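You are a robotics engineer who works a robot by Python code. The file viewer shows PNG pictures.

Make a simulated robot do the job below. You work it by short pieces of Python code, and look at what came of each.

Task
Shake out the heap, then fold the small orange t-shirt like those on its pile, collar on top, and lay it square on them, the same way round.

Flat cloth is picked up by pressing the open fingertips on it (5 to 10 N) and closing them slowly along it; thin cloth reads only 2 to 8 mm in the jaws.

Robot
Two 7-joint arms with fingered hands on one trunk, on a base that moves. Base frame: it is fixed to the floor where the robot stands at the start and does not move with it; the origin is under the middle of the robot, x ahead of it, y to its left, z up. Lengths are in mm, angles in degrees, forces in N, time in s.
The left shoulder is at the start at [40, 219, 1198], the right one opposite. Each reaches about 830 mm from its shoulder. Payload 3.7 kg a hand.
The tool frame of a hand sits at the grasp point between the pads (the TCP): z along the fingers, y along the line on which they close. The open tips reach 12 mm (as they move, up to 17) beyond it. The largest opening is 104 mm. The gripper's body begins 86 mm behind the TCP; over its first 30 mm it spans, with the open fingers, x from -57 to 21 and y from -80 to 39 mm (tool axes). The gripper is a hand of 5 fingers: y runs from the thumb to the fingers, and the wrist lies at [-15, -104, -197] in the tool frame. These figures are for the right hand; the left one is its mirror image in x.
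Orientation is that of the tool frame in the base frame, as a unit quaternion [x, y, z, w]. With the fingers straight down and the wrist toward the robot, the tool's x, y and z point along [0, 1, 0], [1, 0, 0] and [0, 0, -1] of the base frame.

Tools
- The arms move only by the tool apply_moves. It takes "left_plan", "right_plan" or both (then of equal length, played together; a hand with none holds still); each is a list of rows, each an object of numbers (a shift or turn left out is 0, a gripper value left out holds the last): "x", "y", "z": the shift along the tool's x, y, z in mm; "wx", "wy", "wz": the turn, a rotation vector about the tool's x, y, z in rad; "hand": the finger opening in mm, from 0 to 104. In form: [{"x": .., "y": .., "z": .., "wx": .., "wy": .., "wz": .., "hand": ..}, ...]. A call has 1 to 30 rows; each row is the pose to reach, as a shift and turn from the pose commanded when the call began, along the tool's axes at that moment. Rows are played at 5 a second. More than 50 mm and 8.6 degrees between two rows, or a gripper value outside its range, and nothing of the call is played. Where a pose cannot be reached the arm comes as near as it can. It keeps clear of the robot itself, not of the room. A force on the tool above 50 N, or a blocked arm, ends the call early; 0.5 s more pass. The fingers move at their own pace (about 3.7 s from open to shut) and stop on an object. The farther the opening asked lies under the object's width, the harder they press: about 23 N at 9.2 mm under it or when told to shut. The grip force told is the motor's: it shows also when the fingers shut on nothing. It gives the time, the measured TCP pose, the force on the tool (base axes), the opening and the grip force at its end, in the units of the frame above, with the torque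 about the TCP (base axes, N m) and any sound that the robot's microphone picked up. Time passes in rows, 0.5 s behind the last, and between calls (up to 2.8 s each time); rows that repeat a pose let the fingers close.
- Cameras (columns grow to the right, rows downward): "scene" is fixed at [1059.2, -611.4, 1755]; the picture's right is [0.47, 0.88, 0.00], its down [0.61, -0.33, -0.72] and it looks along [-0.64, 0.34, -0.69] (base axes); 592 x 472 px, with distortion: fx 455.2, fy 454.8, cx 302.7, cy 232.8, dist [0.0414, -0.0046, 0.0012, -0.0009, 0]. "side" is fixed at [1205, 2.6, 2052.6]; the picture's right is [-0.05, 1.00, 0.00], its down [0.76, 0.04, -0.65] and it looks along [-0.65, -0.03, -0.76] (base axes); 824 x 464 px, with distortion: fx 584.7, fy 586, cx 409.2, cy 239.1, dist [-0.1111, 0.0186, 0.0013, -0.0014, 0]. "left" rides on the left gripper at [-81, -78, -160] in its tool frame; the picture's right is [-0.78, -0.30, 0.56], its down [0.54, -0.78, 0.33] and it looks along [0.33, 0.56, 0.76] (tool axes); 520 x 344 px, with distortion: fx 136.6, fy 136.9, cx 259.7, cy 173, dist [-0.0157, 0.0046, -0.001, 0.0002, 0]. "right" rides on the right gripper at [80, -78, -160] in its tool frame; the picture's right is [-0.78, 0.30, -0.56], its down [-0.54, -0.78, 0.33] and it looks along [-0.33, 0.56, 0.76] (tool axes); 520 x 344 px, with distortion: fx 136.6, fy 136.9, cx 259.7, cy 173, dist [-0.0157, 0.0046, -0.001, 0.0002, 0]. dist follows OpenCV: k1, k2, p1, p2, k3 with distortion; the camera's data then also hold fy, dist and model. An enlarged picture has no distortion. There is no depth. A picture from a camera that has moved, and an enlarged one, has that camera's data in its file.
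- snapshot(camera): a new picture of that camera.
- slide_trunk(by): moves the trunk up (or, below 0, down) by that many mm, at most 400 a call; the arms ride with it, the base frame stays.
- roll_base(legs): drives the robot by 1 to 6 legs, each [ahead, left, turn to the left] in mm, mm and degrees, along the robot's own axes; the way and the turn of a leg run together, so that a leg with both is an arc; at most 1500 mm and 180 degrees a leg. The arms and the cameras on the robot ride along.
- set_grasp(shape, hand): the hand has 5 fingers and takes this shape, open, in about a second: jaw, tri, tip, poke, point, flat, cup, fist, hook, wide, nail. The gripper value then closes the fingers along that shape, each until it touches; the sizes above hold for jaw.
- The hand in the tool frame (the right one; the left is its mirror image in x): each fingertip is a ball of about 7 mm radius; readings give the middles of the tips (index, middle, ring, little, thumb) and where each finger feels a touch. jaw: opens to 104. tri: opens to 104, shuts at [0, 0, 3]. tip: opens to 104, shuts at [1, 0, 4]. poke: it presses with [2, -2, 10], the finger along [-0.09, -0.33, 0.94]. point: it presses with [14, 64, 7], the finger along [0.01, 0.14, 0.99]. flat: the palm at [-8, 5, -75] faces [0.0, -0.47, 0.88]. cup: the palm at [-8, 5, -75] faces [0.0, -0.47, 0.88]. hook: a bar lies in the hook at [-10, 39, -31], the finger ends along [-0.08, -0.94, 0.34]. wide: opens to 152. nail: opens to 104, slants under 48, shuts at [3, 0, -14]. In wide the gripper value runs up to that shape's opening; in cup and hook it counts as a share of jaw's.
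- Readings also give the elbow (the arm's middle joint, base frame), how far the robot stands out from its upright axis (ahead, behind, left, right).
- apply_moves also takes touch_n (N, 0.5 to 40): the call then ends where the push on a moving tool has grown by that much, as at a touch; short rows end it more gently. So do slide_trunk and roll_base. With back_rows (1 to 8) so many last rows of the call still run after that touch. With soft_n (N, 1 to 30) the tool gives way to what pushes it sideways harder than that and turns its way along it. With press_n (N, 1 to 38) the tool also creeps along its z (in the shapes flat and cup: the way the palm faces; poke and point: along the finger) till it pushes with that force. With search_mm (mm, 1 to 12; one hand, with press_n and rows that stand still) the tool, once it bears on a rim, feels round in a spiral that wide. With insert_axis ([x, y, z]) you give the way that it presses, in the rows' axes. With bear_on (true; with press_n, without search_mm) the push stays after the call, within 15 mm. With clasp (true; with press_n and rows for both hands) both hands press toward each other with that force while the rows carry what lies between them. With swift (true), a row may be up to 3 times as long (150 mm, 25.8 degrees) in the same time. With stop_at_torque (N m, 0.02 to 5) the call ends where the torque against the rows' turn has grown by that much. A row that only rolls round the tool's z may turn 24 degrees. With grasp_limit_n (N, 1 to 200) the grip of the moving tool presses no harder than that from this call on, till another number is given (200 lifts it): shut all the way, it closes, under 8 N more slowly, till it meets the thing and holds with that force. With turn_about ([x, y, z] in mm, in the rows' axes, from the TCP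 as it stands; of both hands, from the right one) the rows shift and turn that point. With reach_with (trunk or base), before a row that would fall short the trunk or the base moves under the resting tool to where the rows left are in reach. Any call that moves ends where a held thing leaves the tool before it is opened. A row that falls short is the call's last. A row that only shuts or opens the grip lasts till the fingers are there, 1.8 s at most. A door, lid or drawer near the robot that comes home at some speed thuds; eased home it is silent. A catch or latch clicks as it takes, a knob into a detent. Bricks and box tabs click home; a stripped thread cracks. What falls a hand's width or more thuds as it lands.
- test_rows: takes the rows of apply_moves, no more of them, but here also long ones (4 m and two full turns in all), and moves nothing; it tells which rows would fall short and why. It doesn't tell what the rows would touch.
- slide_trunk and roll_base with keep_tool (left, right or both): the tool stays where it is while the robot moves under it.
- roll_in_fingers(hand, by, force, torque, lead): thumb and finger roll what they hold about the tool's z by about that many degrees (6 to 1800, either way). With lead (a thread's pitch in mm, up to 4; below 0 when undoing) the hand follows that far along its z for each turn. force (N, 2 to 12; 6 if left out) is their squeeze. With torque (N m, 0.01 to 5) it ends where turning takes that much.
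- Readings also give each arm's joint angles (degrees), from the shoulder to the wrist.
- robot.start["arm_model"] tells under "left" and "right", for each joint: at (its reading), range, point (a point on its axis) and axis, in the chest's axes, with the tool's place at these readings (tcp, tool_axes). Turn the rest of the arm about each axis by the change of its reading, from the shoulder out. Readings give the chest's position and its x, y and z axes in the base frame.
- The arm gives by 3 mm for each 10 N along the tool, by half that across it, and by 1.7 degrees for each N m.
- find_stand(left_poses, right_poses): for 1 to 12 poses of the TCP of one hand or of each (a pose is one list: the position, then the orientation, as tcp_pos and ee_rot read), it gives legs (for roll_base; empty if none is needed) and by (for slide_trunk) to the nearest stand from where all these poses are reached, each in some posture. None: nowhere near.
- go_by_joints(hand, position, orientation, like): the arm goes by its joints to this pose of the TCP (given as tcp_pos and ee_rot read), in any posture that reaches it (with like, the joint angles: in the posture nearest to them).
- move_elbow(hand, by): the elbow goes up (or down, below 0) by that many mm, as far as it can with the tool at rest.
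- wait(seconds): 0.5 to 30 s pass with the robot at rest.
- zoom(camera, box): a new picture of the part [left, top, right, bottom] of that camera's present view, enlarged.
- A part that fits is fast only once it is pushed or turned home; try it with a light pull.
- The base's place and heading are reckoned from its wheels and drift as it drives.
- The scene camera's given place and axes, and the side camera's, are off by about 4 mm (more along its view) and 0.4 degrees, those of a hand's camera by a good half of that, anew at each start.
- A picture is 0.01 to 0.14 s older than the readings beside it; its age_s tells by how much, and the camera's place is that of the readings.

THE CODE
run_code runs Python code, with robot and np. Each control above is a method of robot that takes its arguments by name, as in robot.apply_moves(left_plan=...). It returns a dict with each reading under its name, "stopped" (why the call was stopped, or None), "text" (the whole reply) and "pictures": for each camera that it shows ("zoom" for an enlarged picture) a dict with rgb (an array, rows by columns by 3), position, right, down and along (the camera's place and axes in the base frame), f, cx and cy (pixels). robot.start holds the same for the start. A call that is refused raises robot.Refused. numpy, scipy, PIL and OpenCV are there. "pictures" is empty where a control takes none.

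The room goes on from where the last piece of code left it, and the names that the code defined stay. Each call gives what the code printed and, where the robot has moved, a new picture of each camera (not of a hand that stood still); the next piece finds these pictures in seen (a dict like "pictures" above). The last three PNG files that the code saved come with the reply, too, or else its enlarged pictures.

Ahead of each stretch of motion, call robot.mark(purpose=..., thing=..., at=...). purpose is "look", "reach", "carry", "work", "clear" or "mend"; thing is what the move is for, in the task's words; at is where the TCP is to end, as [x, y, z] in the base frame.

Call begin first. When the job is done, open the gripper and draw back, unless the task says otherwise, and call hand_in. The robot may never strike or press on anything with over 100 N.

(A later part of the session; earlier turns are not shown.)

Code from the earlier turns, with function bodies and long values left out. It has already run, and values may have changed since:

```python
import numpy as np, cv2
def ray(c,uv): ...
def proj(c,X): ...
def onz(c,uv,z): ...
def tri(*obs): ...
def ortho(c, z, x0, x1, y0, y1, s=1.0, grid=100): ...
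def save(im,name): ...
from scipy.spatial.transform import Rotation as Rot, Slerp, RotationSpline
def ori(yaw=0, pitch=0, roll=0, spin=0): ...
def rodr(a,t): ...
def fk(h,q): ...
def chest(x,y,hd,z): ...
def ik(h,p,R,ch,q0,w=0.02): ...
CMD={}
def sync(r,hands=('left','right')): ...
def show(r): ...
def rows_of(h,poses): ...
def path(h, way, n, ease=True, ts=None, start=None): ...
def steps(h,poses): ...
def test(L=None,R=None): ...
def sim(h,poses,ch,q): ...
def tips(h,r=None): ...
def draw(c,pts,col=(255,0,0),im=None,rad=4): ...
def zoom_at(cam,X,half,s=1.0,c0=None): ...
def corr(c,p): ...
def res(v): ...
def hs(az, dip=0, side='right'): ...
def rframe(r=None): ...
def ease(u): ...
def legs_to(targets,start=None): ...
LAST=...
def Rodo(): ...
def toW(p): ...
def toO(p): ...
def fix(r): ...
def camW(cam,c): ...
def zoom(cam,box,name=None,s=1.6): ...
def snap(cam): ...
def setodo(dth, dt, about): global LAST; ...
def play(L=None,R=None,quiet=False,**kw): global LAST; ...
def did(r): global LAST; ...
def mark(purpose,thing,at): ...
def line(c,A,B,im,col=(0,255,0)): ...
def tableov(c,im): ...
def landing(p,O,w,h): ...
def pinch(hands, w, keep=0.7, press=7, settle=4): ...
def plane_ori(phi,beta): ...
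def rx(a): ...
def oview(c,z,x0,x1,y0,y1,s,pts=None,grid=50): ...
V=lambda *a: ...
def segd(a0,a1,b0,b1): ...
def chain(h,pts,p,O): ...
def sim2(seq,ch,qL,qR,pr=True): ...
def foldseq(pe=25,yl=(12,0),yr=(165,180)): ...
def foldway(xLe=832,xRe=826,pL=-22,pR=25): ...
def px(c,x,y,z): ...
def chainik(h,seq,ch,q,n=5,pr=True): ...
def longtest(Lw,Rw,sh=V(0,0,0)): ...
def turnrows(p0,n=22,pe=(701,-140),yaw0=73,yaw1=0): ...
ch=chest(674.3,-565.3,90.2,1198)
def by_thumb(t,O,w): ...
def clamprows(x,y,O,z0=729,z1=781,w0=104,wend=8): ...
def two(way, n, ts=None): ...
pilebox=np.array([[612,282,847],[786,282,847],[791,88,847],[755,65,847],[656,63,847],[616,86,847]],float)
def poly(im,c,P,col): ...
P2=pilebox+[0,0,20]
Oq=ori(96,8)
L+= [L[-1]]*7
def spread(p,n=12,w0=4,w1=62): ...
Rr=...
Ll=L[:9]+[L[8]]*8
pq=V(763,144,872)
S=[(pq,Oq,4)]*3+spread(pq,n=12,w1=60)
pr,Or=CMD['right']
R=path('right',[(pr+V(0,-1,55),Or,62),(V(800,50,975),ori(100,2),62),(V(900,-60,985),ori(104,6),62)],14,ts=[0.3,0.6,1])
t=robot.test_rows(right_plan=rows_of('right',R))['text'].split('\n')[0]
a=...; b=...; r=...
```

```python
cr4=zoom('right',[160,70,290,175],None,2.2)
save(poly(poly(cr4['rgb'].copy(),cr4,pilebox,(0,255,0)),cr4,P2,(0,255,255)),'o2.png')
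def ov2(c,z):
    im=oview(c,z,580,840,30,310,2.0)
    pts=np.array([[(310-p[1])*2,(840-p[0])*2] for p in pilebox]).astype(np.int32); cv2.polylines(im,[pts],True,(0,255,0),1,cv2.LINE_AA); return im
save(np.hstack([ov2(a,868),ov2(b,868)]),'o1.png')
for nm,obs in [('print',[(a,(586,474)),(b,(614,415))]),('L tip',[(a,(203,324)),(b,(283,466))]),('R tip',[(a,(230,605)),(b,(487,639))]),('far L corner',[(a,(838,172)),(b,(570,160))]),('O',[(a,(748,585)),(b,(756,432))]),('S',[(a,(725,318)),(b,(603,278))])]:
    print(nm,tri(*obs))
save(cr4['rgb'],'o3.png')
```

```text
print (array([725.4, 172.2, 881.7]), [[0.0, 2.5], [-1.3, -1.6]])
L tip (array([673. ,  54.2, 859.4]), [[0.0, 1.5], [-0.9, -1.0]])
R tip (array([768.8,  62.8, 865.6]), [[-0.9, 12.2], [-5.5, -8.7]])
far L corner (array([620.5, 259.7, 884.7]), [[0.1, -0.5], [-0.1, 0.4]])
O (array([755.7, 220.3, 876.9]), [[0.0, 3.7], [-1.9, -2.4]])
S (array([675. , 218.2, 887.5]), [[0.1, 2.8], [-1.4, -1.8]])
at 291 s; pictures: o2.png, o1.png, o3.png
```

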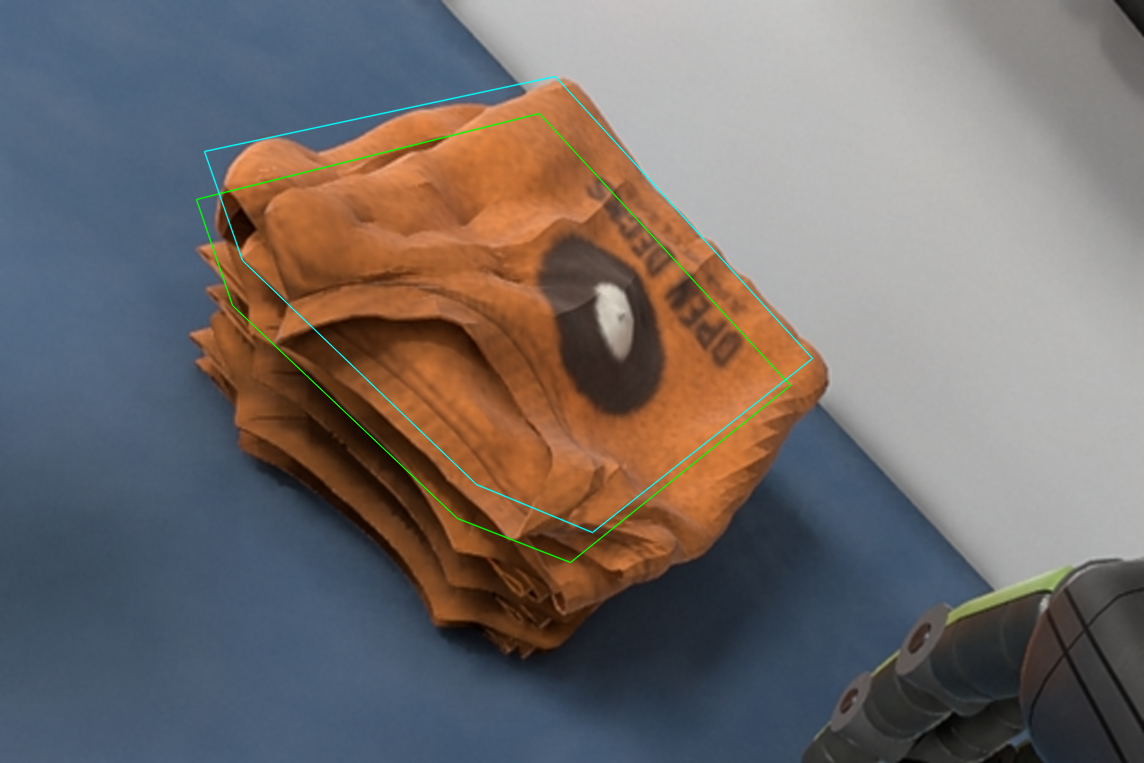

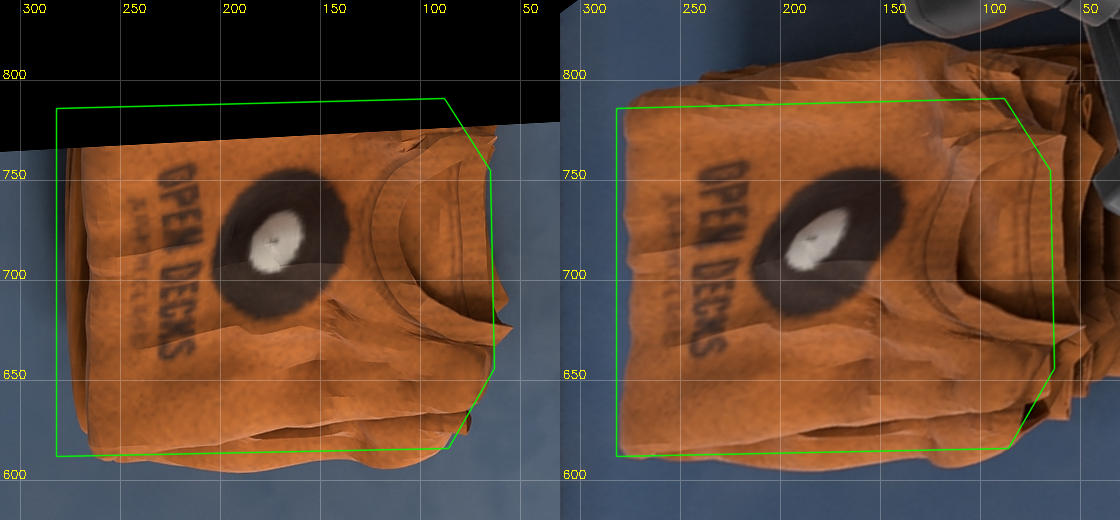

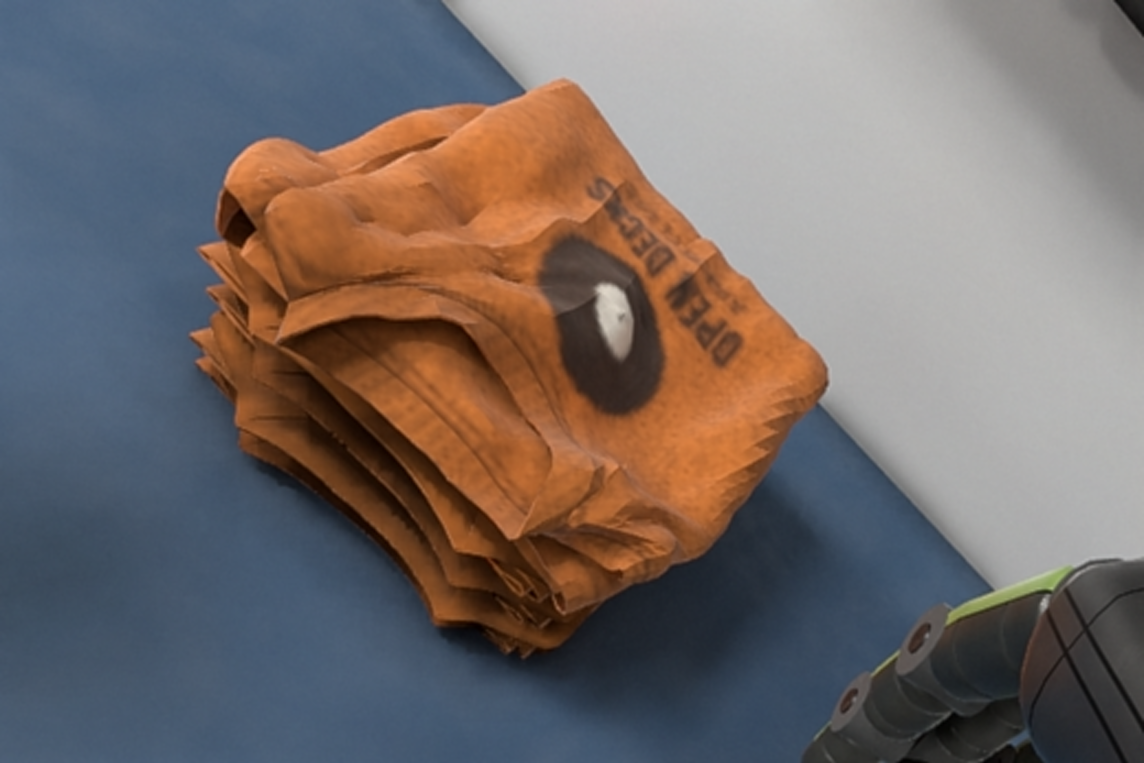

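```python
sync(LAST)
Ot=ori(6,0,34); pt=V(651,119,880)
print(landing(pt,Ot,34,'left').round())
L=path('left',[(V(625,30,965),ori(36,20,20),40),(V(650,100,925),Ot,34)],14,ts=[0.55,1])
L2=[(pt,Ot,34),(pt+V(-28,4,4),Ot,0)]
t=robot.test_rows(left_plan=rows_of('left',L+L2))['text'].split('\n')[0]; print(steps('left',L),t[:170])
sim('left',L+L2,ch,LAST['left_joint angles'])
if t.startswith('every'):
    mark('reach','small orange t-shirt (left fold of the top half)',pt)
    r=play(L=L)
    c1=zoom('left',[200,140,380,280],None,2.2); cr4=zoom('right',[160,70,260,150],None,2.2)
    lp=landing(pt,Ot,34,'left')[[0,1,3]]
    save(draw(c1,lp,(0,255,0),rad=12),'o1.png'); save(draw(cr4,lp,(0,255,0),rad=12),'o2.png')
    b=zoom('scene',[440,240,560,340],None,1.8); save(draw(b,lp,(0,255,0),rad=12),'o3.png')
```

```text
[[675. 119. 873.]
 [674. 133. 883.]
 [673. 144. 895.]
 [627. 118. 878.]]
(np.float64(18.1), np.float64(7.2)) every row is in reach
2 [598. -45. 966.] err 0.0 [ 40.  44. -59. 120.   2. -44.  51.] elb [ 246. -367. 1022.]
5 [616.   4. 965.] err 0.0 [ 59.  40. -71. 106.  26. -40.  31.] elb [ 265. -306. 1075.]
8 [633.  52. 960.] err 0.0 [ 74.  32. -83.  88.  53. -34.  -0.] elb [ 302. -260. 1126.]
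11 [645.  87. 937.] err 0.0 [ 78.  23. -87.  71.  77. -33. -38.] elb [ 346. -237. 1136.]
14 [651. 119. 880.] err 0.0 [ 72.  13. -83.  50.  89. -34. -67.] elb [ 399. -231. 1104.]
15 [623. 123. 884.] err 0.0 [ 72.  17. -81.  51.  92. -35. -71.] elb [ 382. -235. 1104.]
t 294.9 stopped None base [674.2, -565.3, 90.2] chest z 1197.9 out [720.0, 320.0, 380.0, 560.0]
  left [649.5, 100.7, 923.3] F [0.0, -0.8, 0.0] w 35.5 g 0.1 q [80.2, 20.4, -92.1, 65.3, 86.2, -32.9, -51.1] elb [363.0, -227.0, 1146.0]
  right [901.1, -60.2, 985.3] F [0.2, 0.2, -0.1] w 60.2 g 0.0 q [63.7, 61.5, -63.2, 117.6, 52.9, -65.1, 42.6] elb [1164.0, -372.0, 1133.0]
   ["left joints allow a turn about the tool's z of: [50.0, 0.0]"]
at 295 s; pictures: scene, left, side, o1.png, o2.png, o3.png
```

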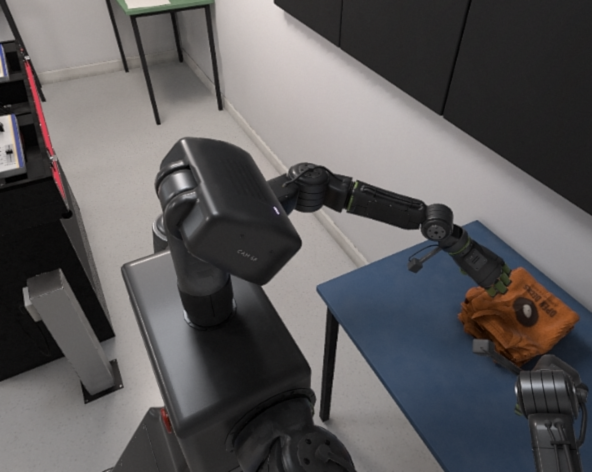

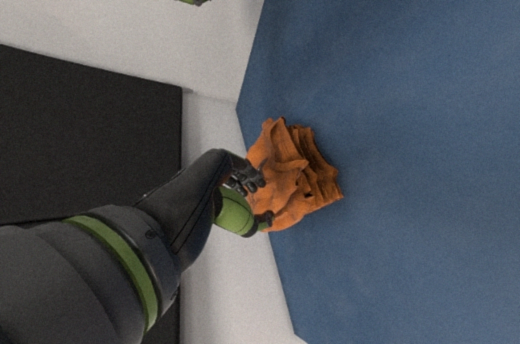

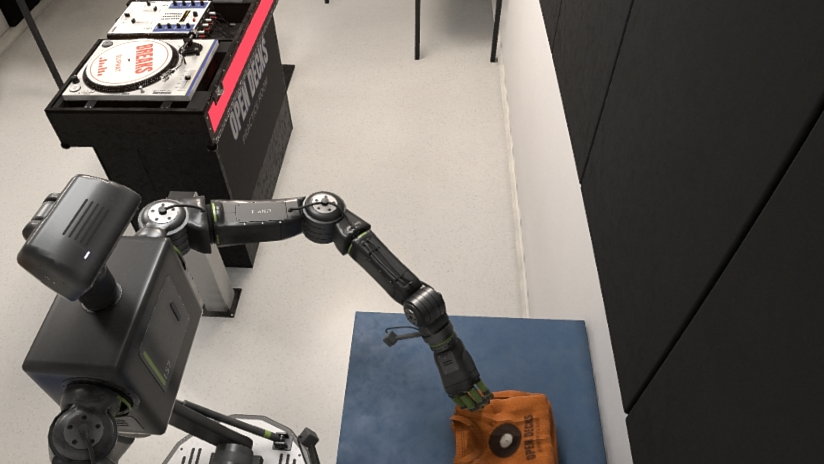

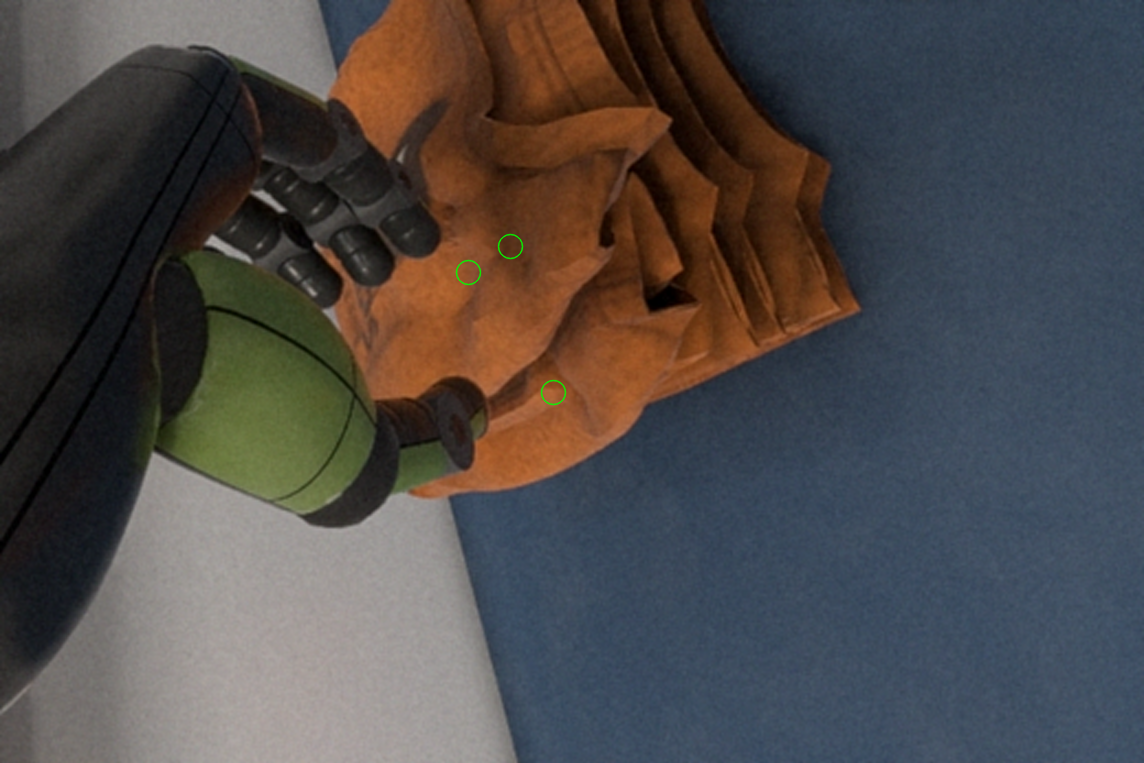

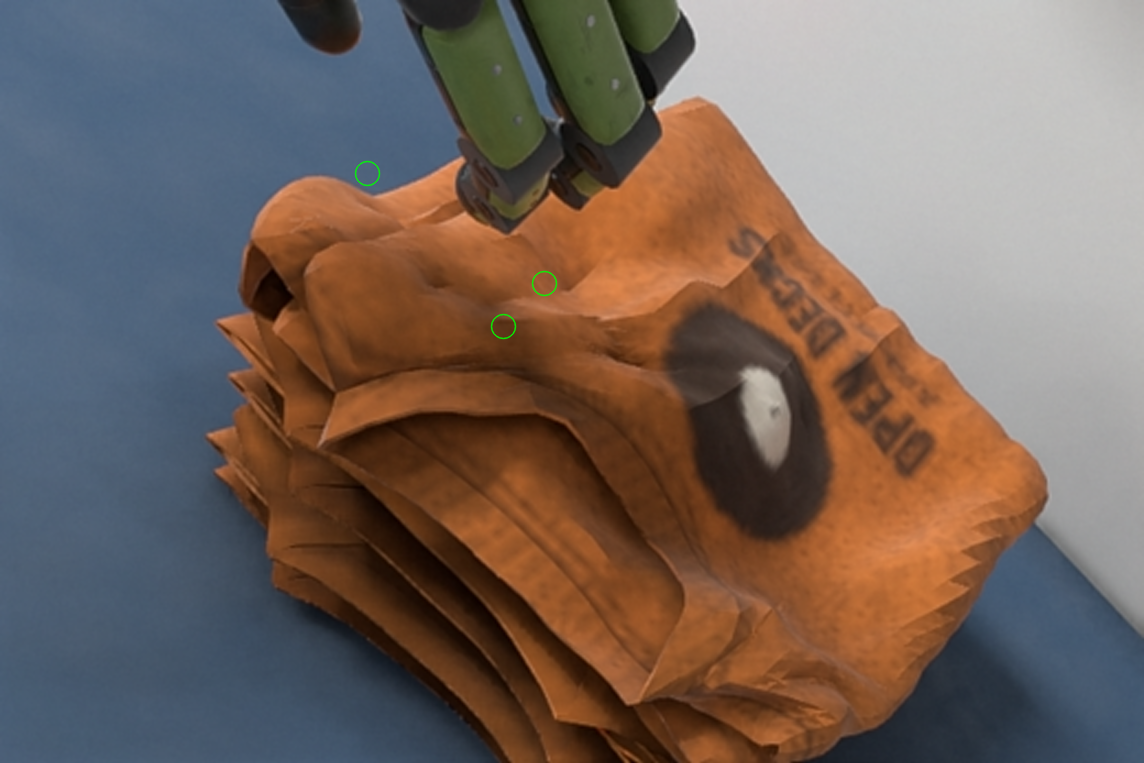

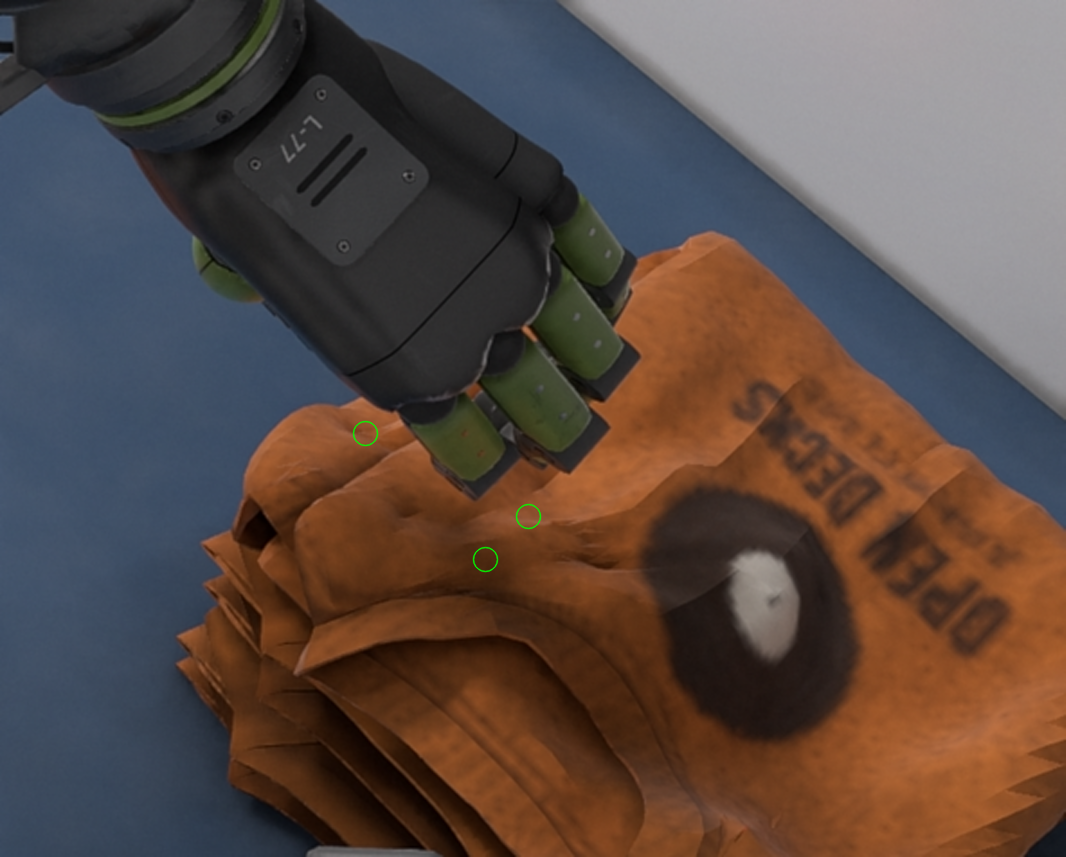

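```python
for nm,obs in [('sh corner',[(c1,(612,256)),(b,(298,522))]),('L tip',[(c1,(671,121)),(b,(296,674))]),('lower corner',[(c1,(697,305)),(b,(236,527))]),('pile cnr',[(c1,(716,188)),(b,(258,700))])]:
    print(nm,tri(*obs))
# height of the fold's edge along its length: intersect the left camera's rays with the side camera's earlier edge line
edge_a=[(300,207),(400,203),(460,198),(540,195)]
im=c1['rgb'].copy()
for u in edge_a:
    for z,col in ((865,(255,0,0)),(875,(0,255,0)),(885,(0,255,255)),(895,(255,255,0))):
        im=draw(c1,[onz(a,u,z)],col,im,4)
    print([np.round(onz(a,u,z)).tolist() for z in (875,885)])
im=draw(c1,[[656,63,847],[616,86,847],[673,54,859]],(255,255,255),im,6)
save(im,'o1.png')
```

```text
sh corner (array([646.3,  70.9, 883.4]), [[-6.8, 4.4], [-4.6, 6.1]])
L tip (array([675.3,  51.3, 862. ]), [[-2.9, 1.5], [-2.5, 2.2]])
lower corner (array([630.4,  68.8, 865.1]), [[-6.0, 3.2], [-4.1, 4.6]])
pile cnr (array([663.6,  62.7, 834.1]), [[15.6, -7.3], [11.9, -10.5]])
[[638.0, 85.0, 875.0], [642.0, 84.0, 885.0]]
[[634.0, 118.0, 875.0], [639.0, 117.0, 885.0]]
[[632.0, 137.0, 875.0], [636.0, 136.0, 885.0]]
[[629.0, 163.0, 875.0], [634.0, 162.0, 885.0]]
at 295 s; pictures: o1.png
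```

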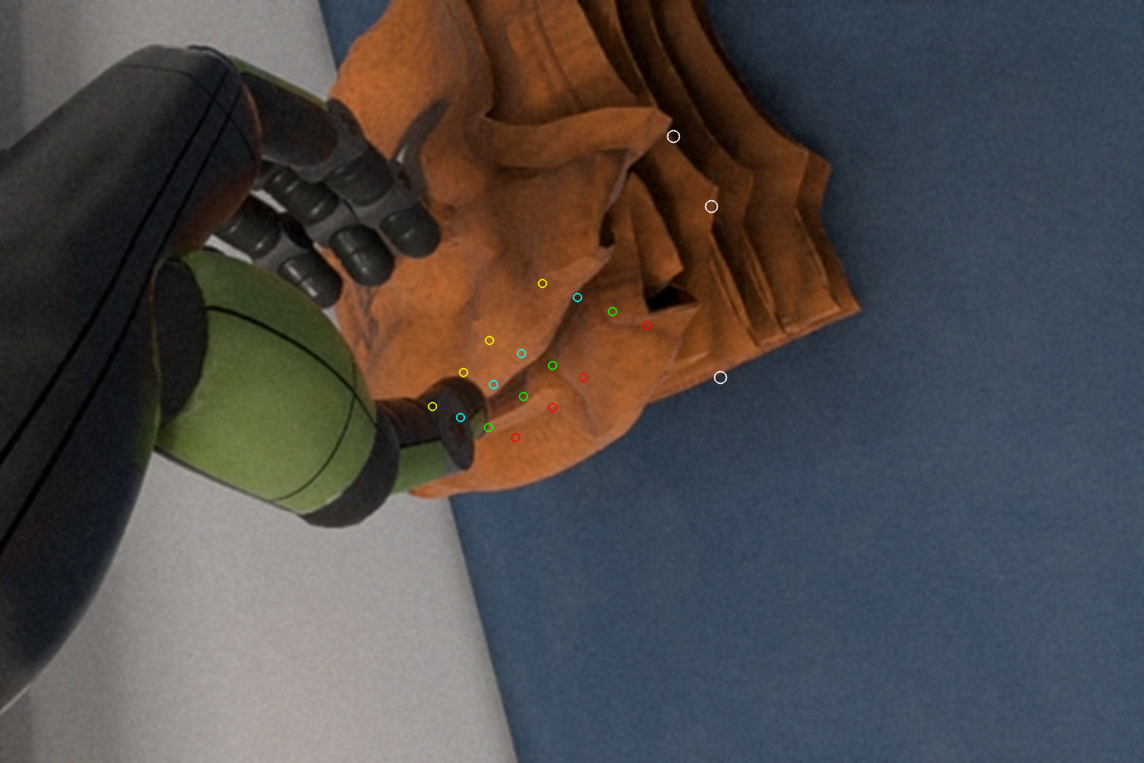

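```python
Ot=ori(8,26,28); pt=V(649,124,885)
print(landing(pt,Ot,38,'left').round())
L=path('left',[(pt+V(-10,-4,12),Ot,38),(pt+V(-5,0,0),Ot,38)],7,ts=[0.72,1])
ws=[32,26,20,14,8,2,0,0]
L+=[(pt+V(-5+5*min(1,(k+1)/3),0,0),Ot,w) for k,w in enumerate(ws)]
t=robot.test_rows(left_plan=rows_of('left',L+[(pt+V(-28,4,2),Ot,0)]))['text'].split('\n')[0]; print(steps('left',L),t[:170])
if t.startswith('every'):
    r=play(L=L); print(tips('left').round())
    c1=zoom('left',[200,140,380,280],'o1.png',2.2); cr4=zoom('right',[160,70,260,150],'o2.png',2.2)
```

```text
[[675. 124. 891.]
 [670. 139. 898.]
 [663. 150. 908.]
 [627. 122. 871.]]
(np.float64(8.7), np.float64(6.7)) every row is in reach
t 298.8 stopped None base [674.2, -565.3, 90.2] chest z 1197.9 out [740.0, 320.0, 360.0, 560.0]
  left [648.2, 124.3, 883.4] F [-0.4, -0.4, -0.1] w 2.9 g 23.1 q [59.9, 15.6, -60.5, 44.7, 118.4, -36.1, -98.5] elb [386.0, -252.0, 1051.0]
  right [901.0, -60.2, 985.4] F [0.4, 0.2, -0.1] w 60.2 g 0.0 q [63.7, 61.5, -63.2, 117.6, 52.9, -65.1, 42.6] elb [1164.0, -372.0, 1133.0]
   ["left joints allow a turn about the tool's z of: [20.0, -30.0]"]
[[656. 121. 880.]
 [650. 137. 888.]
 [643. 147. 896.]
 [636. 155. 913.]
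 [650. 125. 888.]]
at 299 s; pictures: scene, left, side, o1.png, o2.png
```

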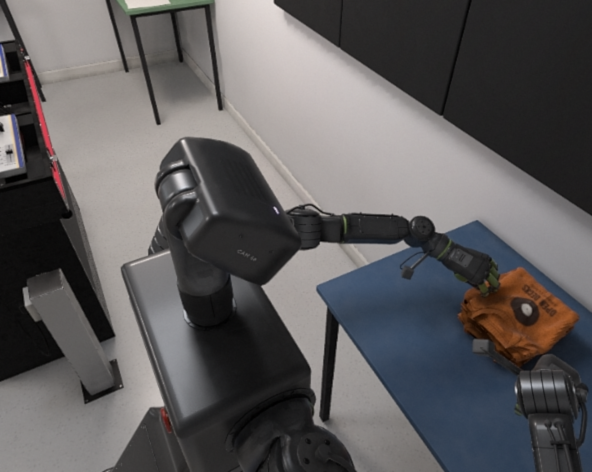

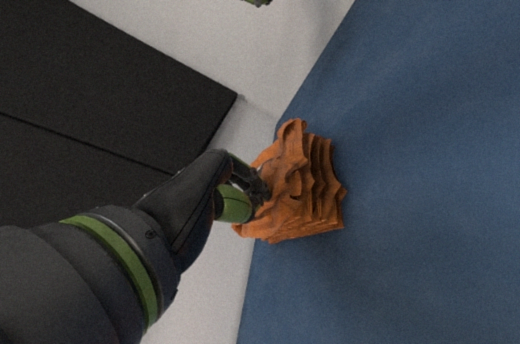

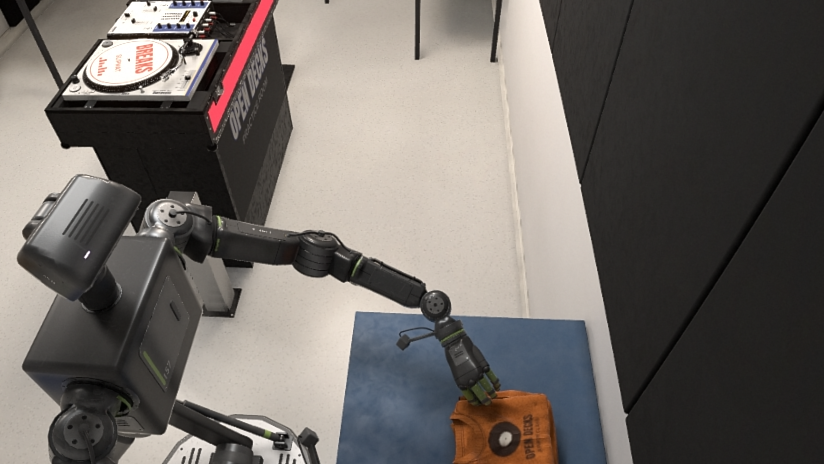

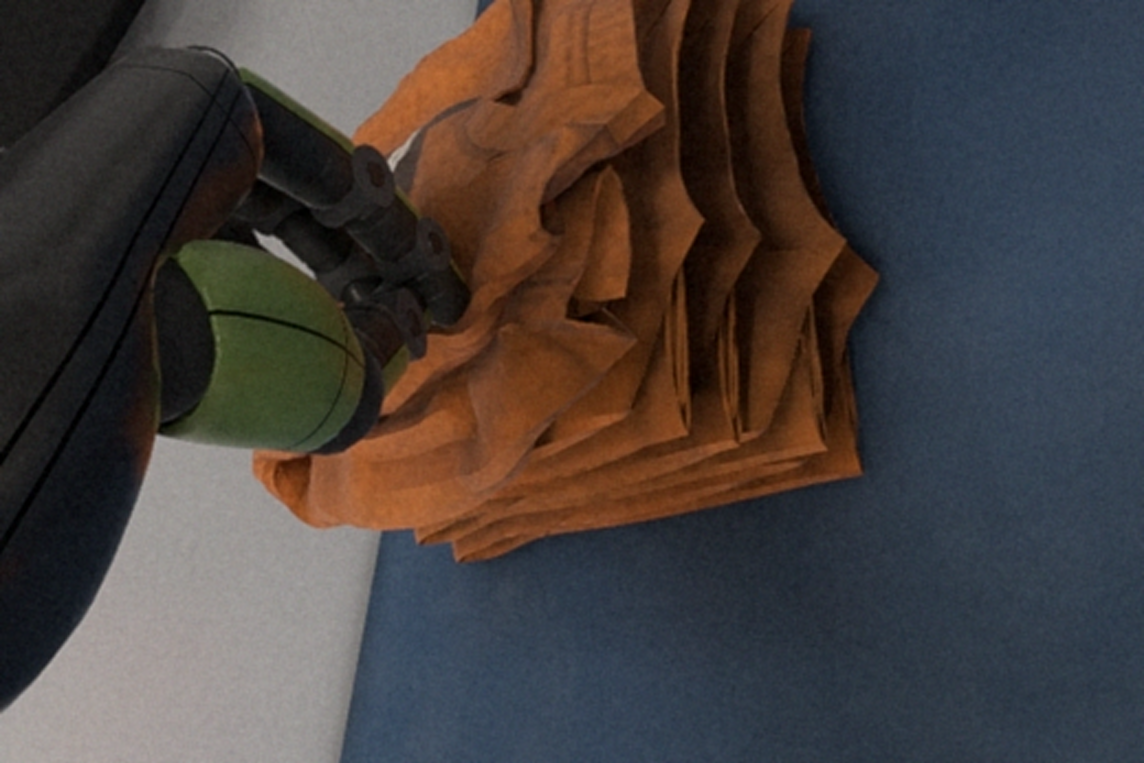

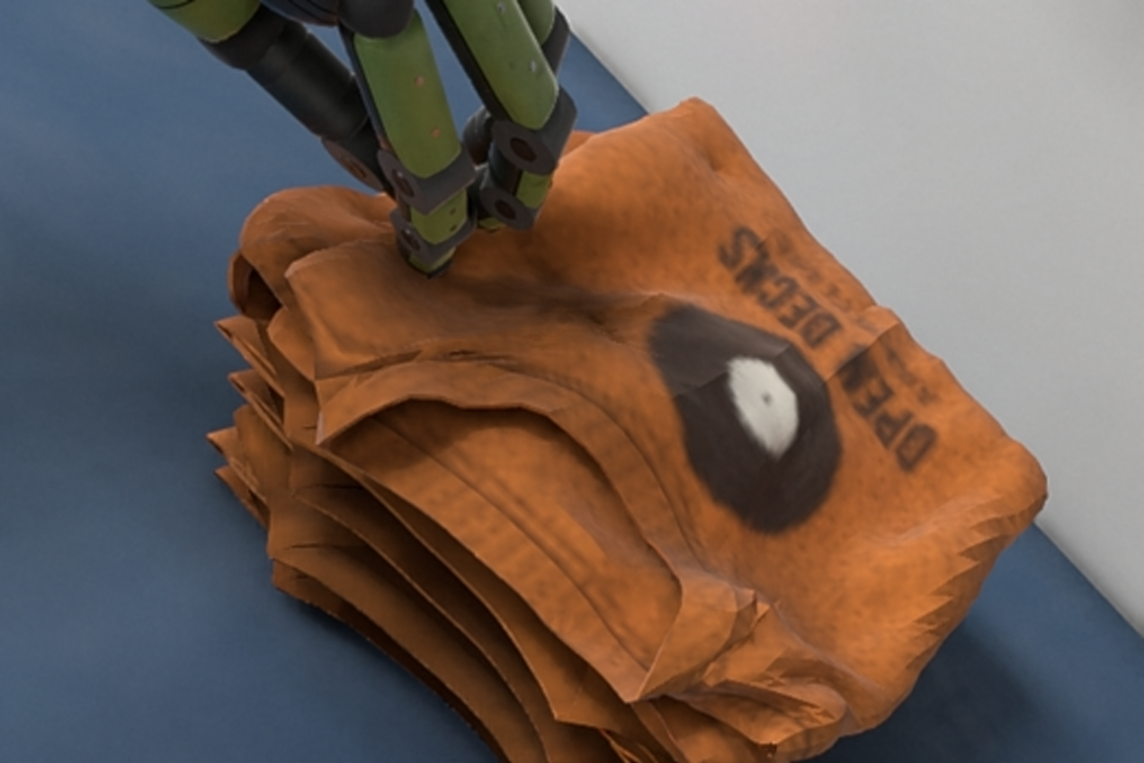

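```python
sync(LAST)
c1=zoom('left',[235,160,315,250],'o1.png',2.4); b=zoom('scene',[455,255,525,315],'o2.png',1.8); a=zoom('side',[445,380,520,430],'o3.png',1.3)
print('sh corner',tri((cr4,(290,272)),(c1,proj(c1,np.array([[643,72,881.]]))[0])))
for O in [ori(8,26,28),ori(20,40,22),ori(30,48,14),ori(40,52,8)]:
    p=by_thumb([645,122,866],O,38); q,e,pts=ik('left',p,O,ch,np.array(LAST['left_joint angles'])); print(np.round(p),q.round(),round(e,1),landing(p,O,38,'left').round().tolist(),pts[5].round())
```

```text
sh corner (array([646.8,  75. , 877.3]), [[3.4, -6.6], [14.5, -3.0]])
[667. 124. 880.] [  60.   11.  -60.   39.  119.  -37. -102.] 0.0 [[694.0, 124.0, 885.0], [688.0, 138.0, 893.0], [682.0, 150.0, 903.0], [645.0, 122.0, 866.0]] [507.  21. 997.]
[662. 127. 885.] [  52.   11.  -48.   43.  126.  -31. -106.] 0.0 [[686.0, 131.0, 897.0], [677.0, 145.0, 902.0], [666.0, 155.0, 909.0], [645.0, 122.0, 866.0]] [494.   2. 962.]
[659. 129. 887.] [  48.   10.  -40.   42.  132.  -31. -109.] 0.0 [[679.0, 135.0, 903.0], [669.0, 148.0, 906.0], [656.0, 158.0, 911.0], [645.0, 122.0, 866.0]] [489.  -7. 940.]
[656. 130. 888.] [  44.    8.  -35.   46.  133.  -27. -110.] 0.0 [[674.0, 139.0, 906.0], [662.0, 151.0, 907.0], [649.0, 159.0, 911.0], [645.0, 122.0, 866.0]] [495. -21. 927.]
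at 299 s; pictures: o1.png, o2.png, o3.png
```

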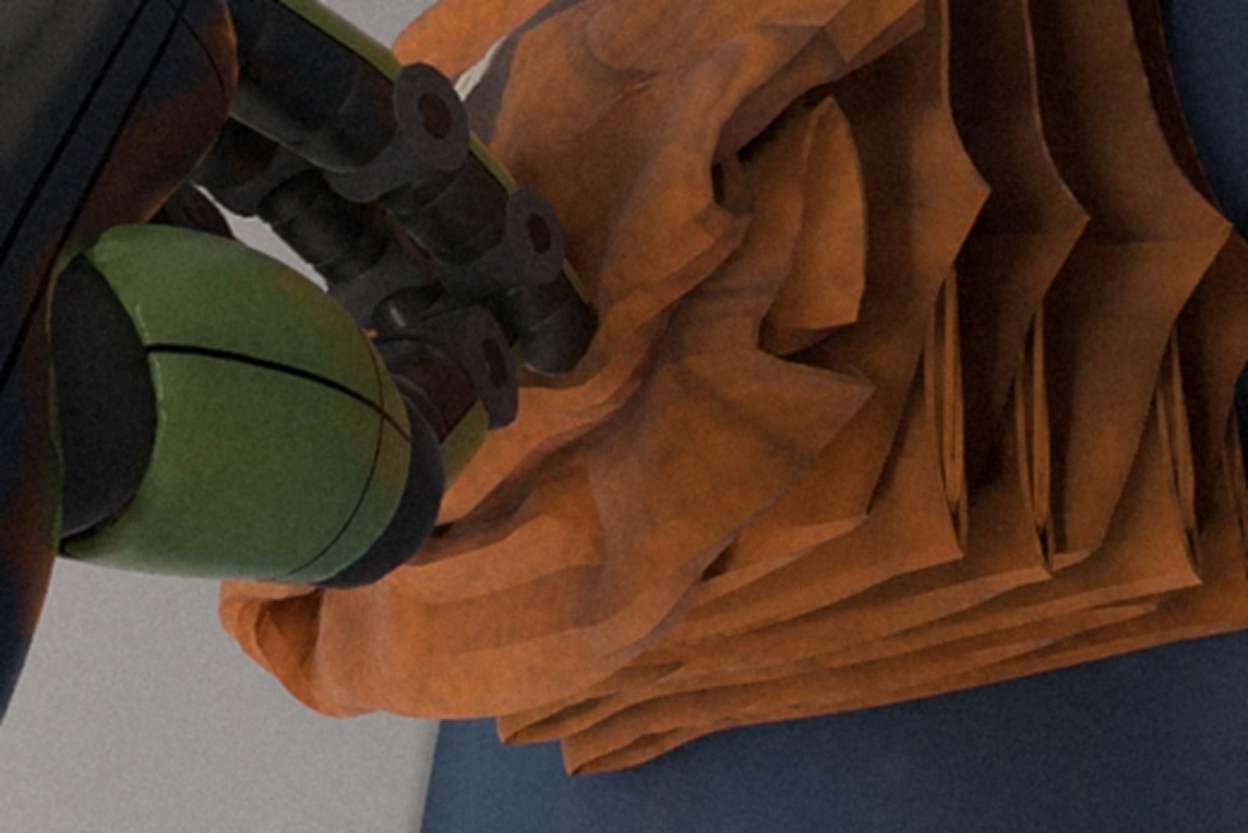

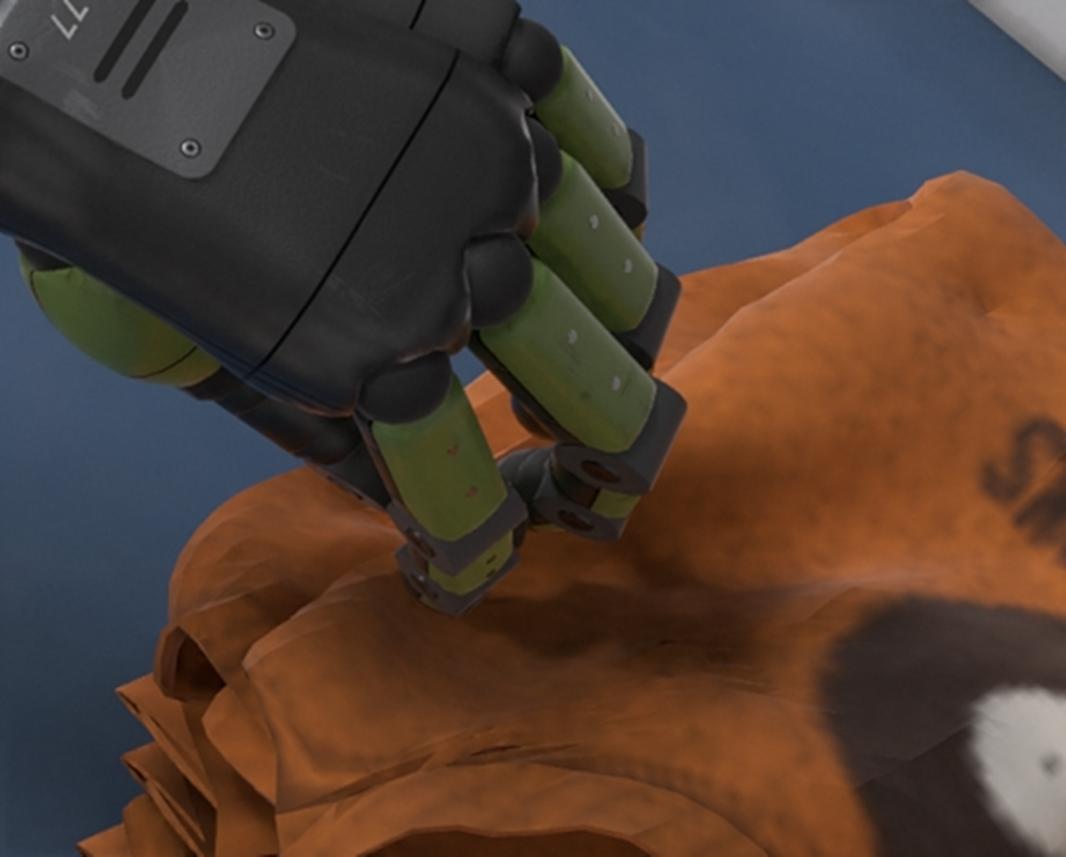

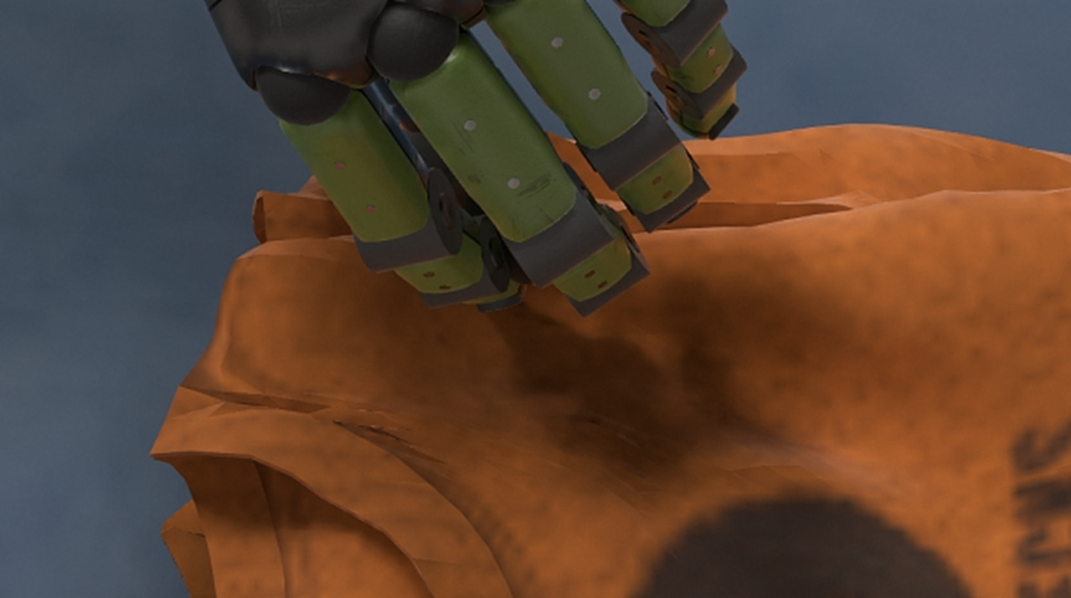

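```python
print(c1['position'])
def onx(c,u,x):
    r_=ray(c,u); p=np.array(c['position']); return p+r_*((x-p[0])/r_[0])
im=c1['rgb'].copy()
for u,lab in [((700,230),'up'),((780,223),'up'),((880,200),'up'),((720,203),'flap'),((850,192),'flap'),((860,125),'loop'),((260,245),'cnr')]:
    for z,col in ((855,(255,0,255)),(865,(255,0,0)),(875,(0,255,0)),(885,(0,255,255))):
        p=onz(a,u,z); q=proj(c1,np.array([p]))[0]
        cv2.circle(im,(int(q[0]),int(q[1])),4,col,-1)
        if z==875: cv2.putText(im,lab+str(int(p[1])),(int(q[0])+4,int(q[1])),0,0.5,col,1); print(lab,np.round(p))
im=draw(c1,tips('left')[[0,4]],(255,255,255),im,8)
save(im,'o1.png')
print('tips in side',proj(a,tips('left')[:2]).round(),'in scene',proj(b,tips('left')[:2]).round())
```

```text
[554.6607836  -35.79916009 942.1       ]
up [630. 155. 875.]
up [628. 170. 875.]
up [622. 189. 875.]
flap [625. 159. 875.]
flap [621. 183. 875.]
loop [607. 186. 875.]
cnr [638.  74. 875.]
tips in side [[522. 338.]
 [613. 293.]] in scene [[526. 606.]
 [584. 518.]]
at 299 s; pictures: o1.png
```

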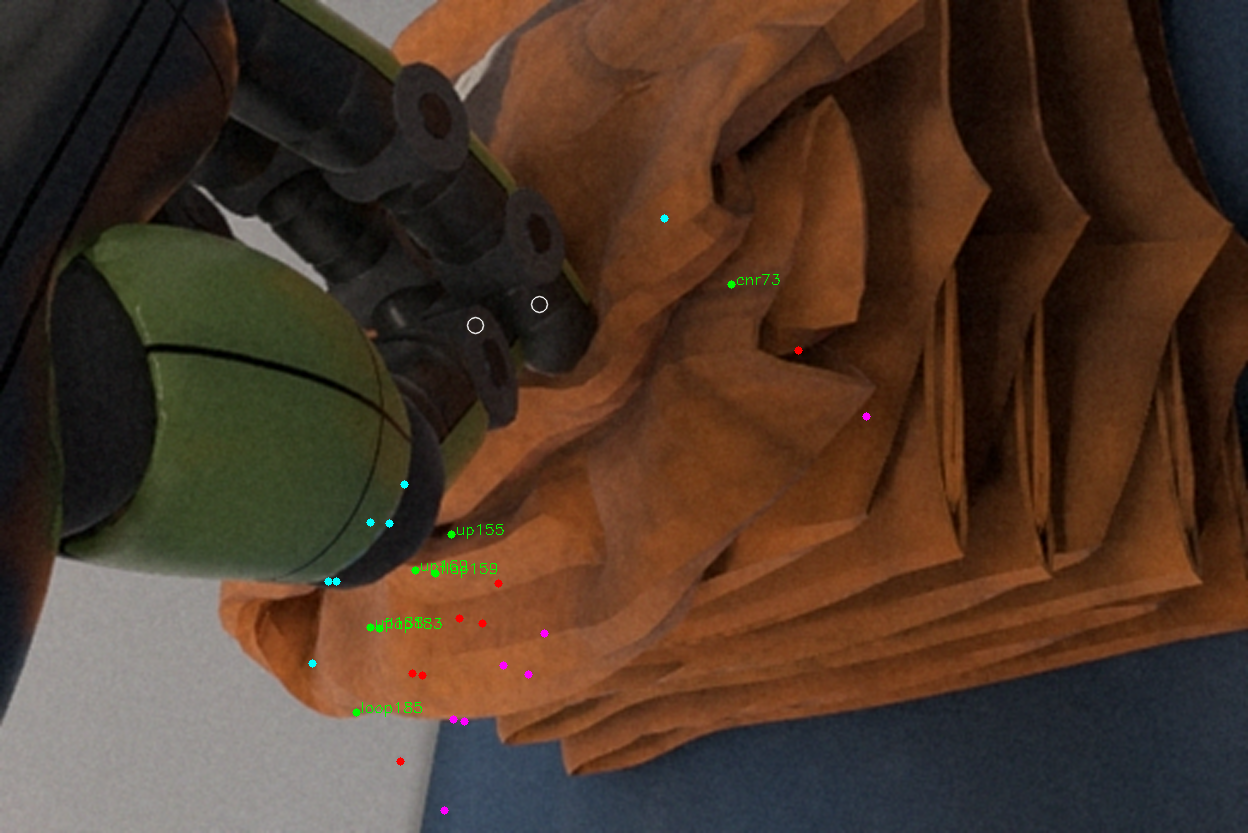

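```python
O0=CMD['left'][1]; O1=ori(30,48,14); sl=Slerp([0,1],Rot.concatenate([O0,O1]))
seq=[((640,124,891),8,.14),((633,124,891),14,.33),((626,124,887),20,.53),((620,124,880),26,.73),((618,124,872),32,.9),((620,124,867),38,1),((628,124,865),42,1),((638,124,865),42,1),((648,124,866),42,1),((653,124,867),42,1)]
L=[(by_thumb(t_,sl(s),w),sl(s),w) for t_,w,s in seq]
t=robot.test_rows(left_plan=rows_of('left',L))['text'].split('\n')[0]; print(steps('left',L),t[:170])
if t.startswith('every'):
    mark('mend','small orange t-shirt (left fold of the top half, second try)',L[-1][0])
    r=play(L=L); print(tips('left').round())
    c1=zoom('left',[225,150,335,260],'o1.png',2.4); cr4=zoom('right',[160,70,260,150],'o2.png',2.2)
```

```text
(np.float64(15.3), np.float64(5.6)) every row is in reach
t 301.4 stopped None base [674.2, -565.3, 90.2] chest z 1197.8 out [750.0, 320.0, 340.0, 560.0]
  left [667.6, 131.8, 889.9] F [-0.2, -0.3, -0.2] w 41.3 g 0.0 q [48.2, 10.3, -41.8, 44.5, 132.0, -29.5, -108.3] elb [411.0, -282.0, 1000.0]
  right [901.1, -60.3, 985.3] F [0.3, 0.2, 0.1] w 60.2 g 0.0 q [63.7, 61.5, -63.2, 117.6, 52.9, -65.1, 42.6] elb [1163.0, -372.0, 1132.0]
   ["left joints allow a turn about the tool's z of: [30.0, -180.0]"]
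[[689. 139. 908.]
 [679. 152. 910.]
 [665. 162. 915.]
 [652. 167. 928.]
 [653. 124. 866.]]
at 301 s; pictures: scene, left, side, o1.png, o2.png
```

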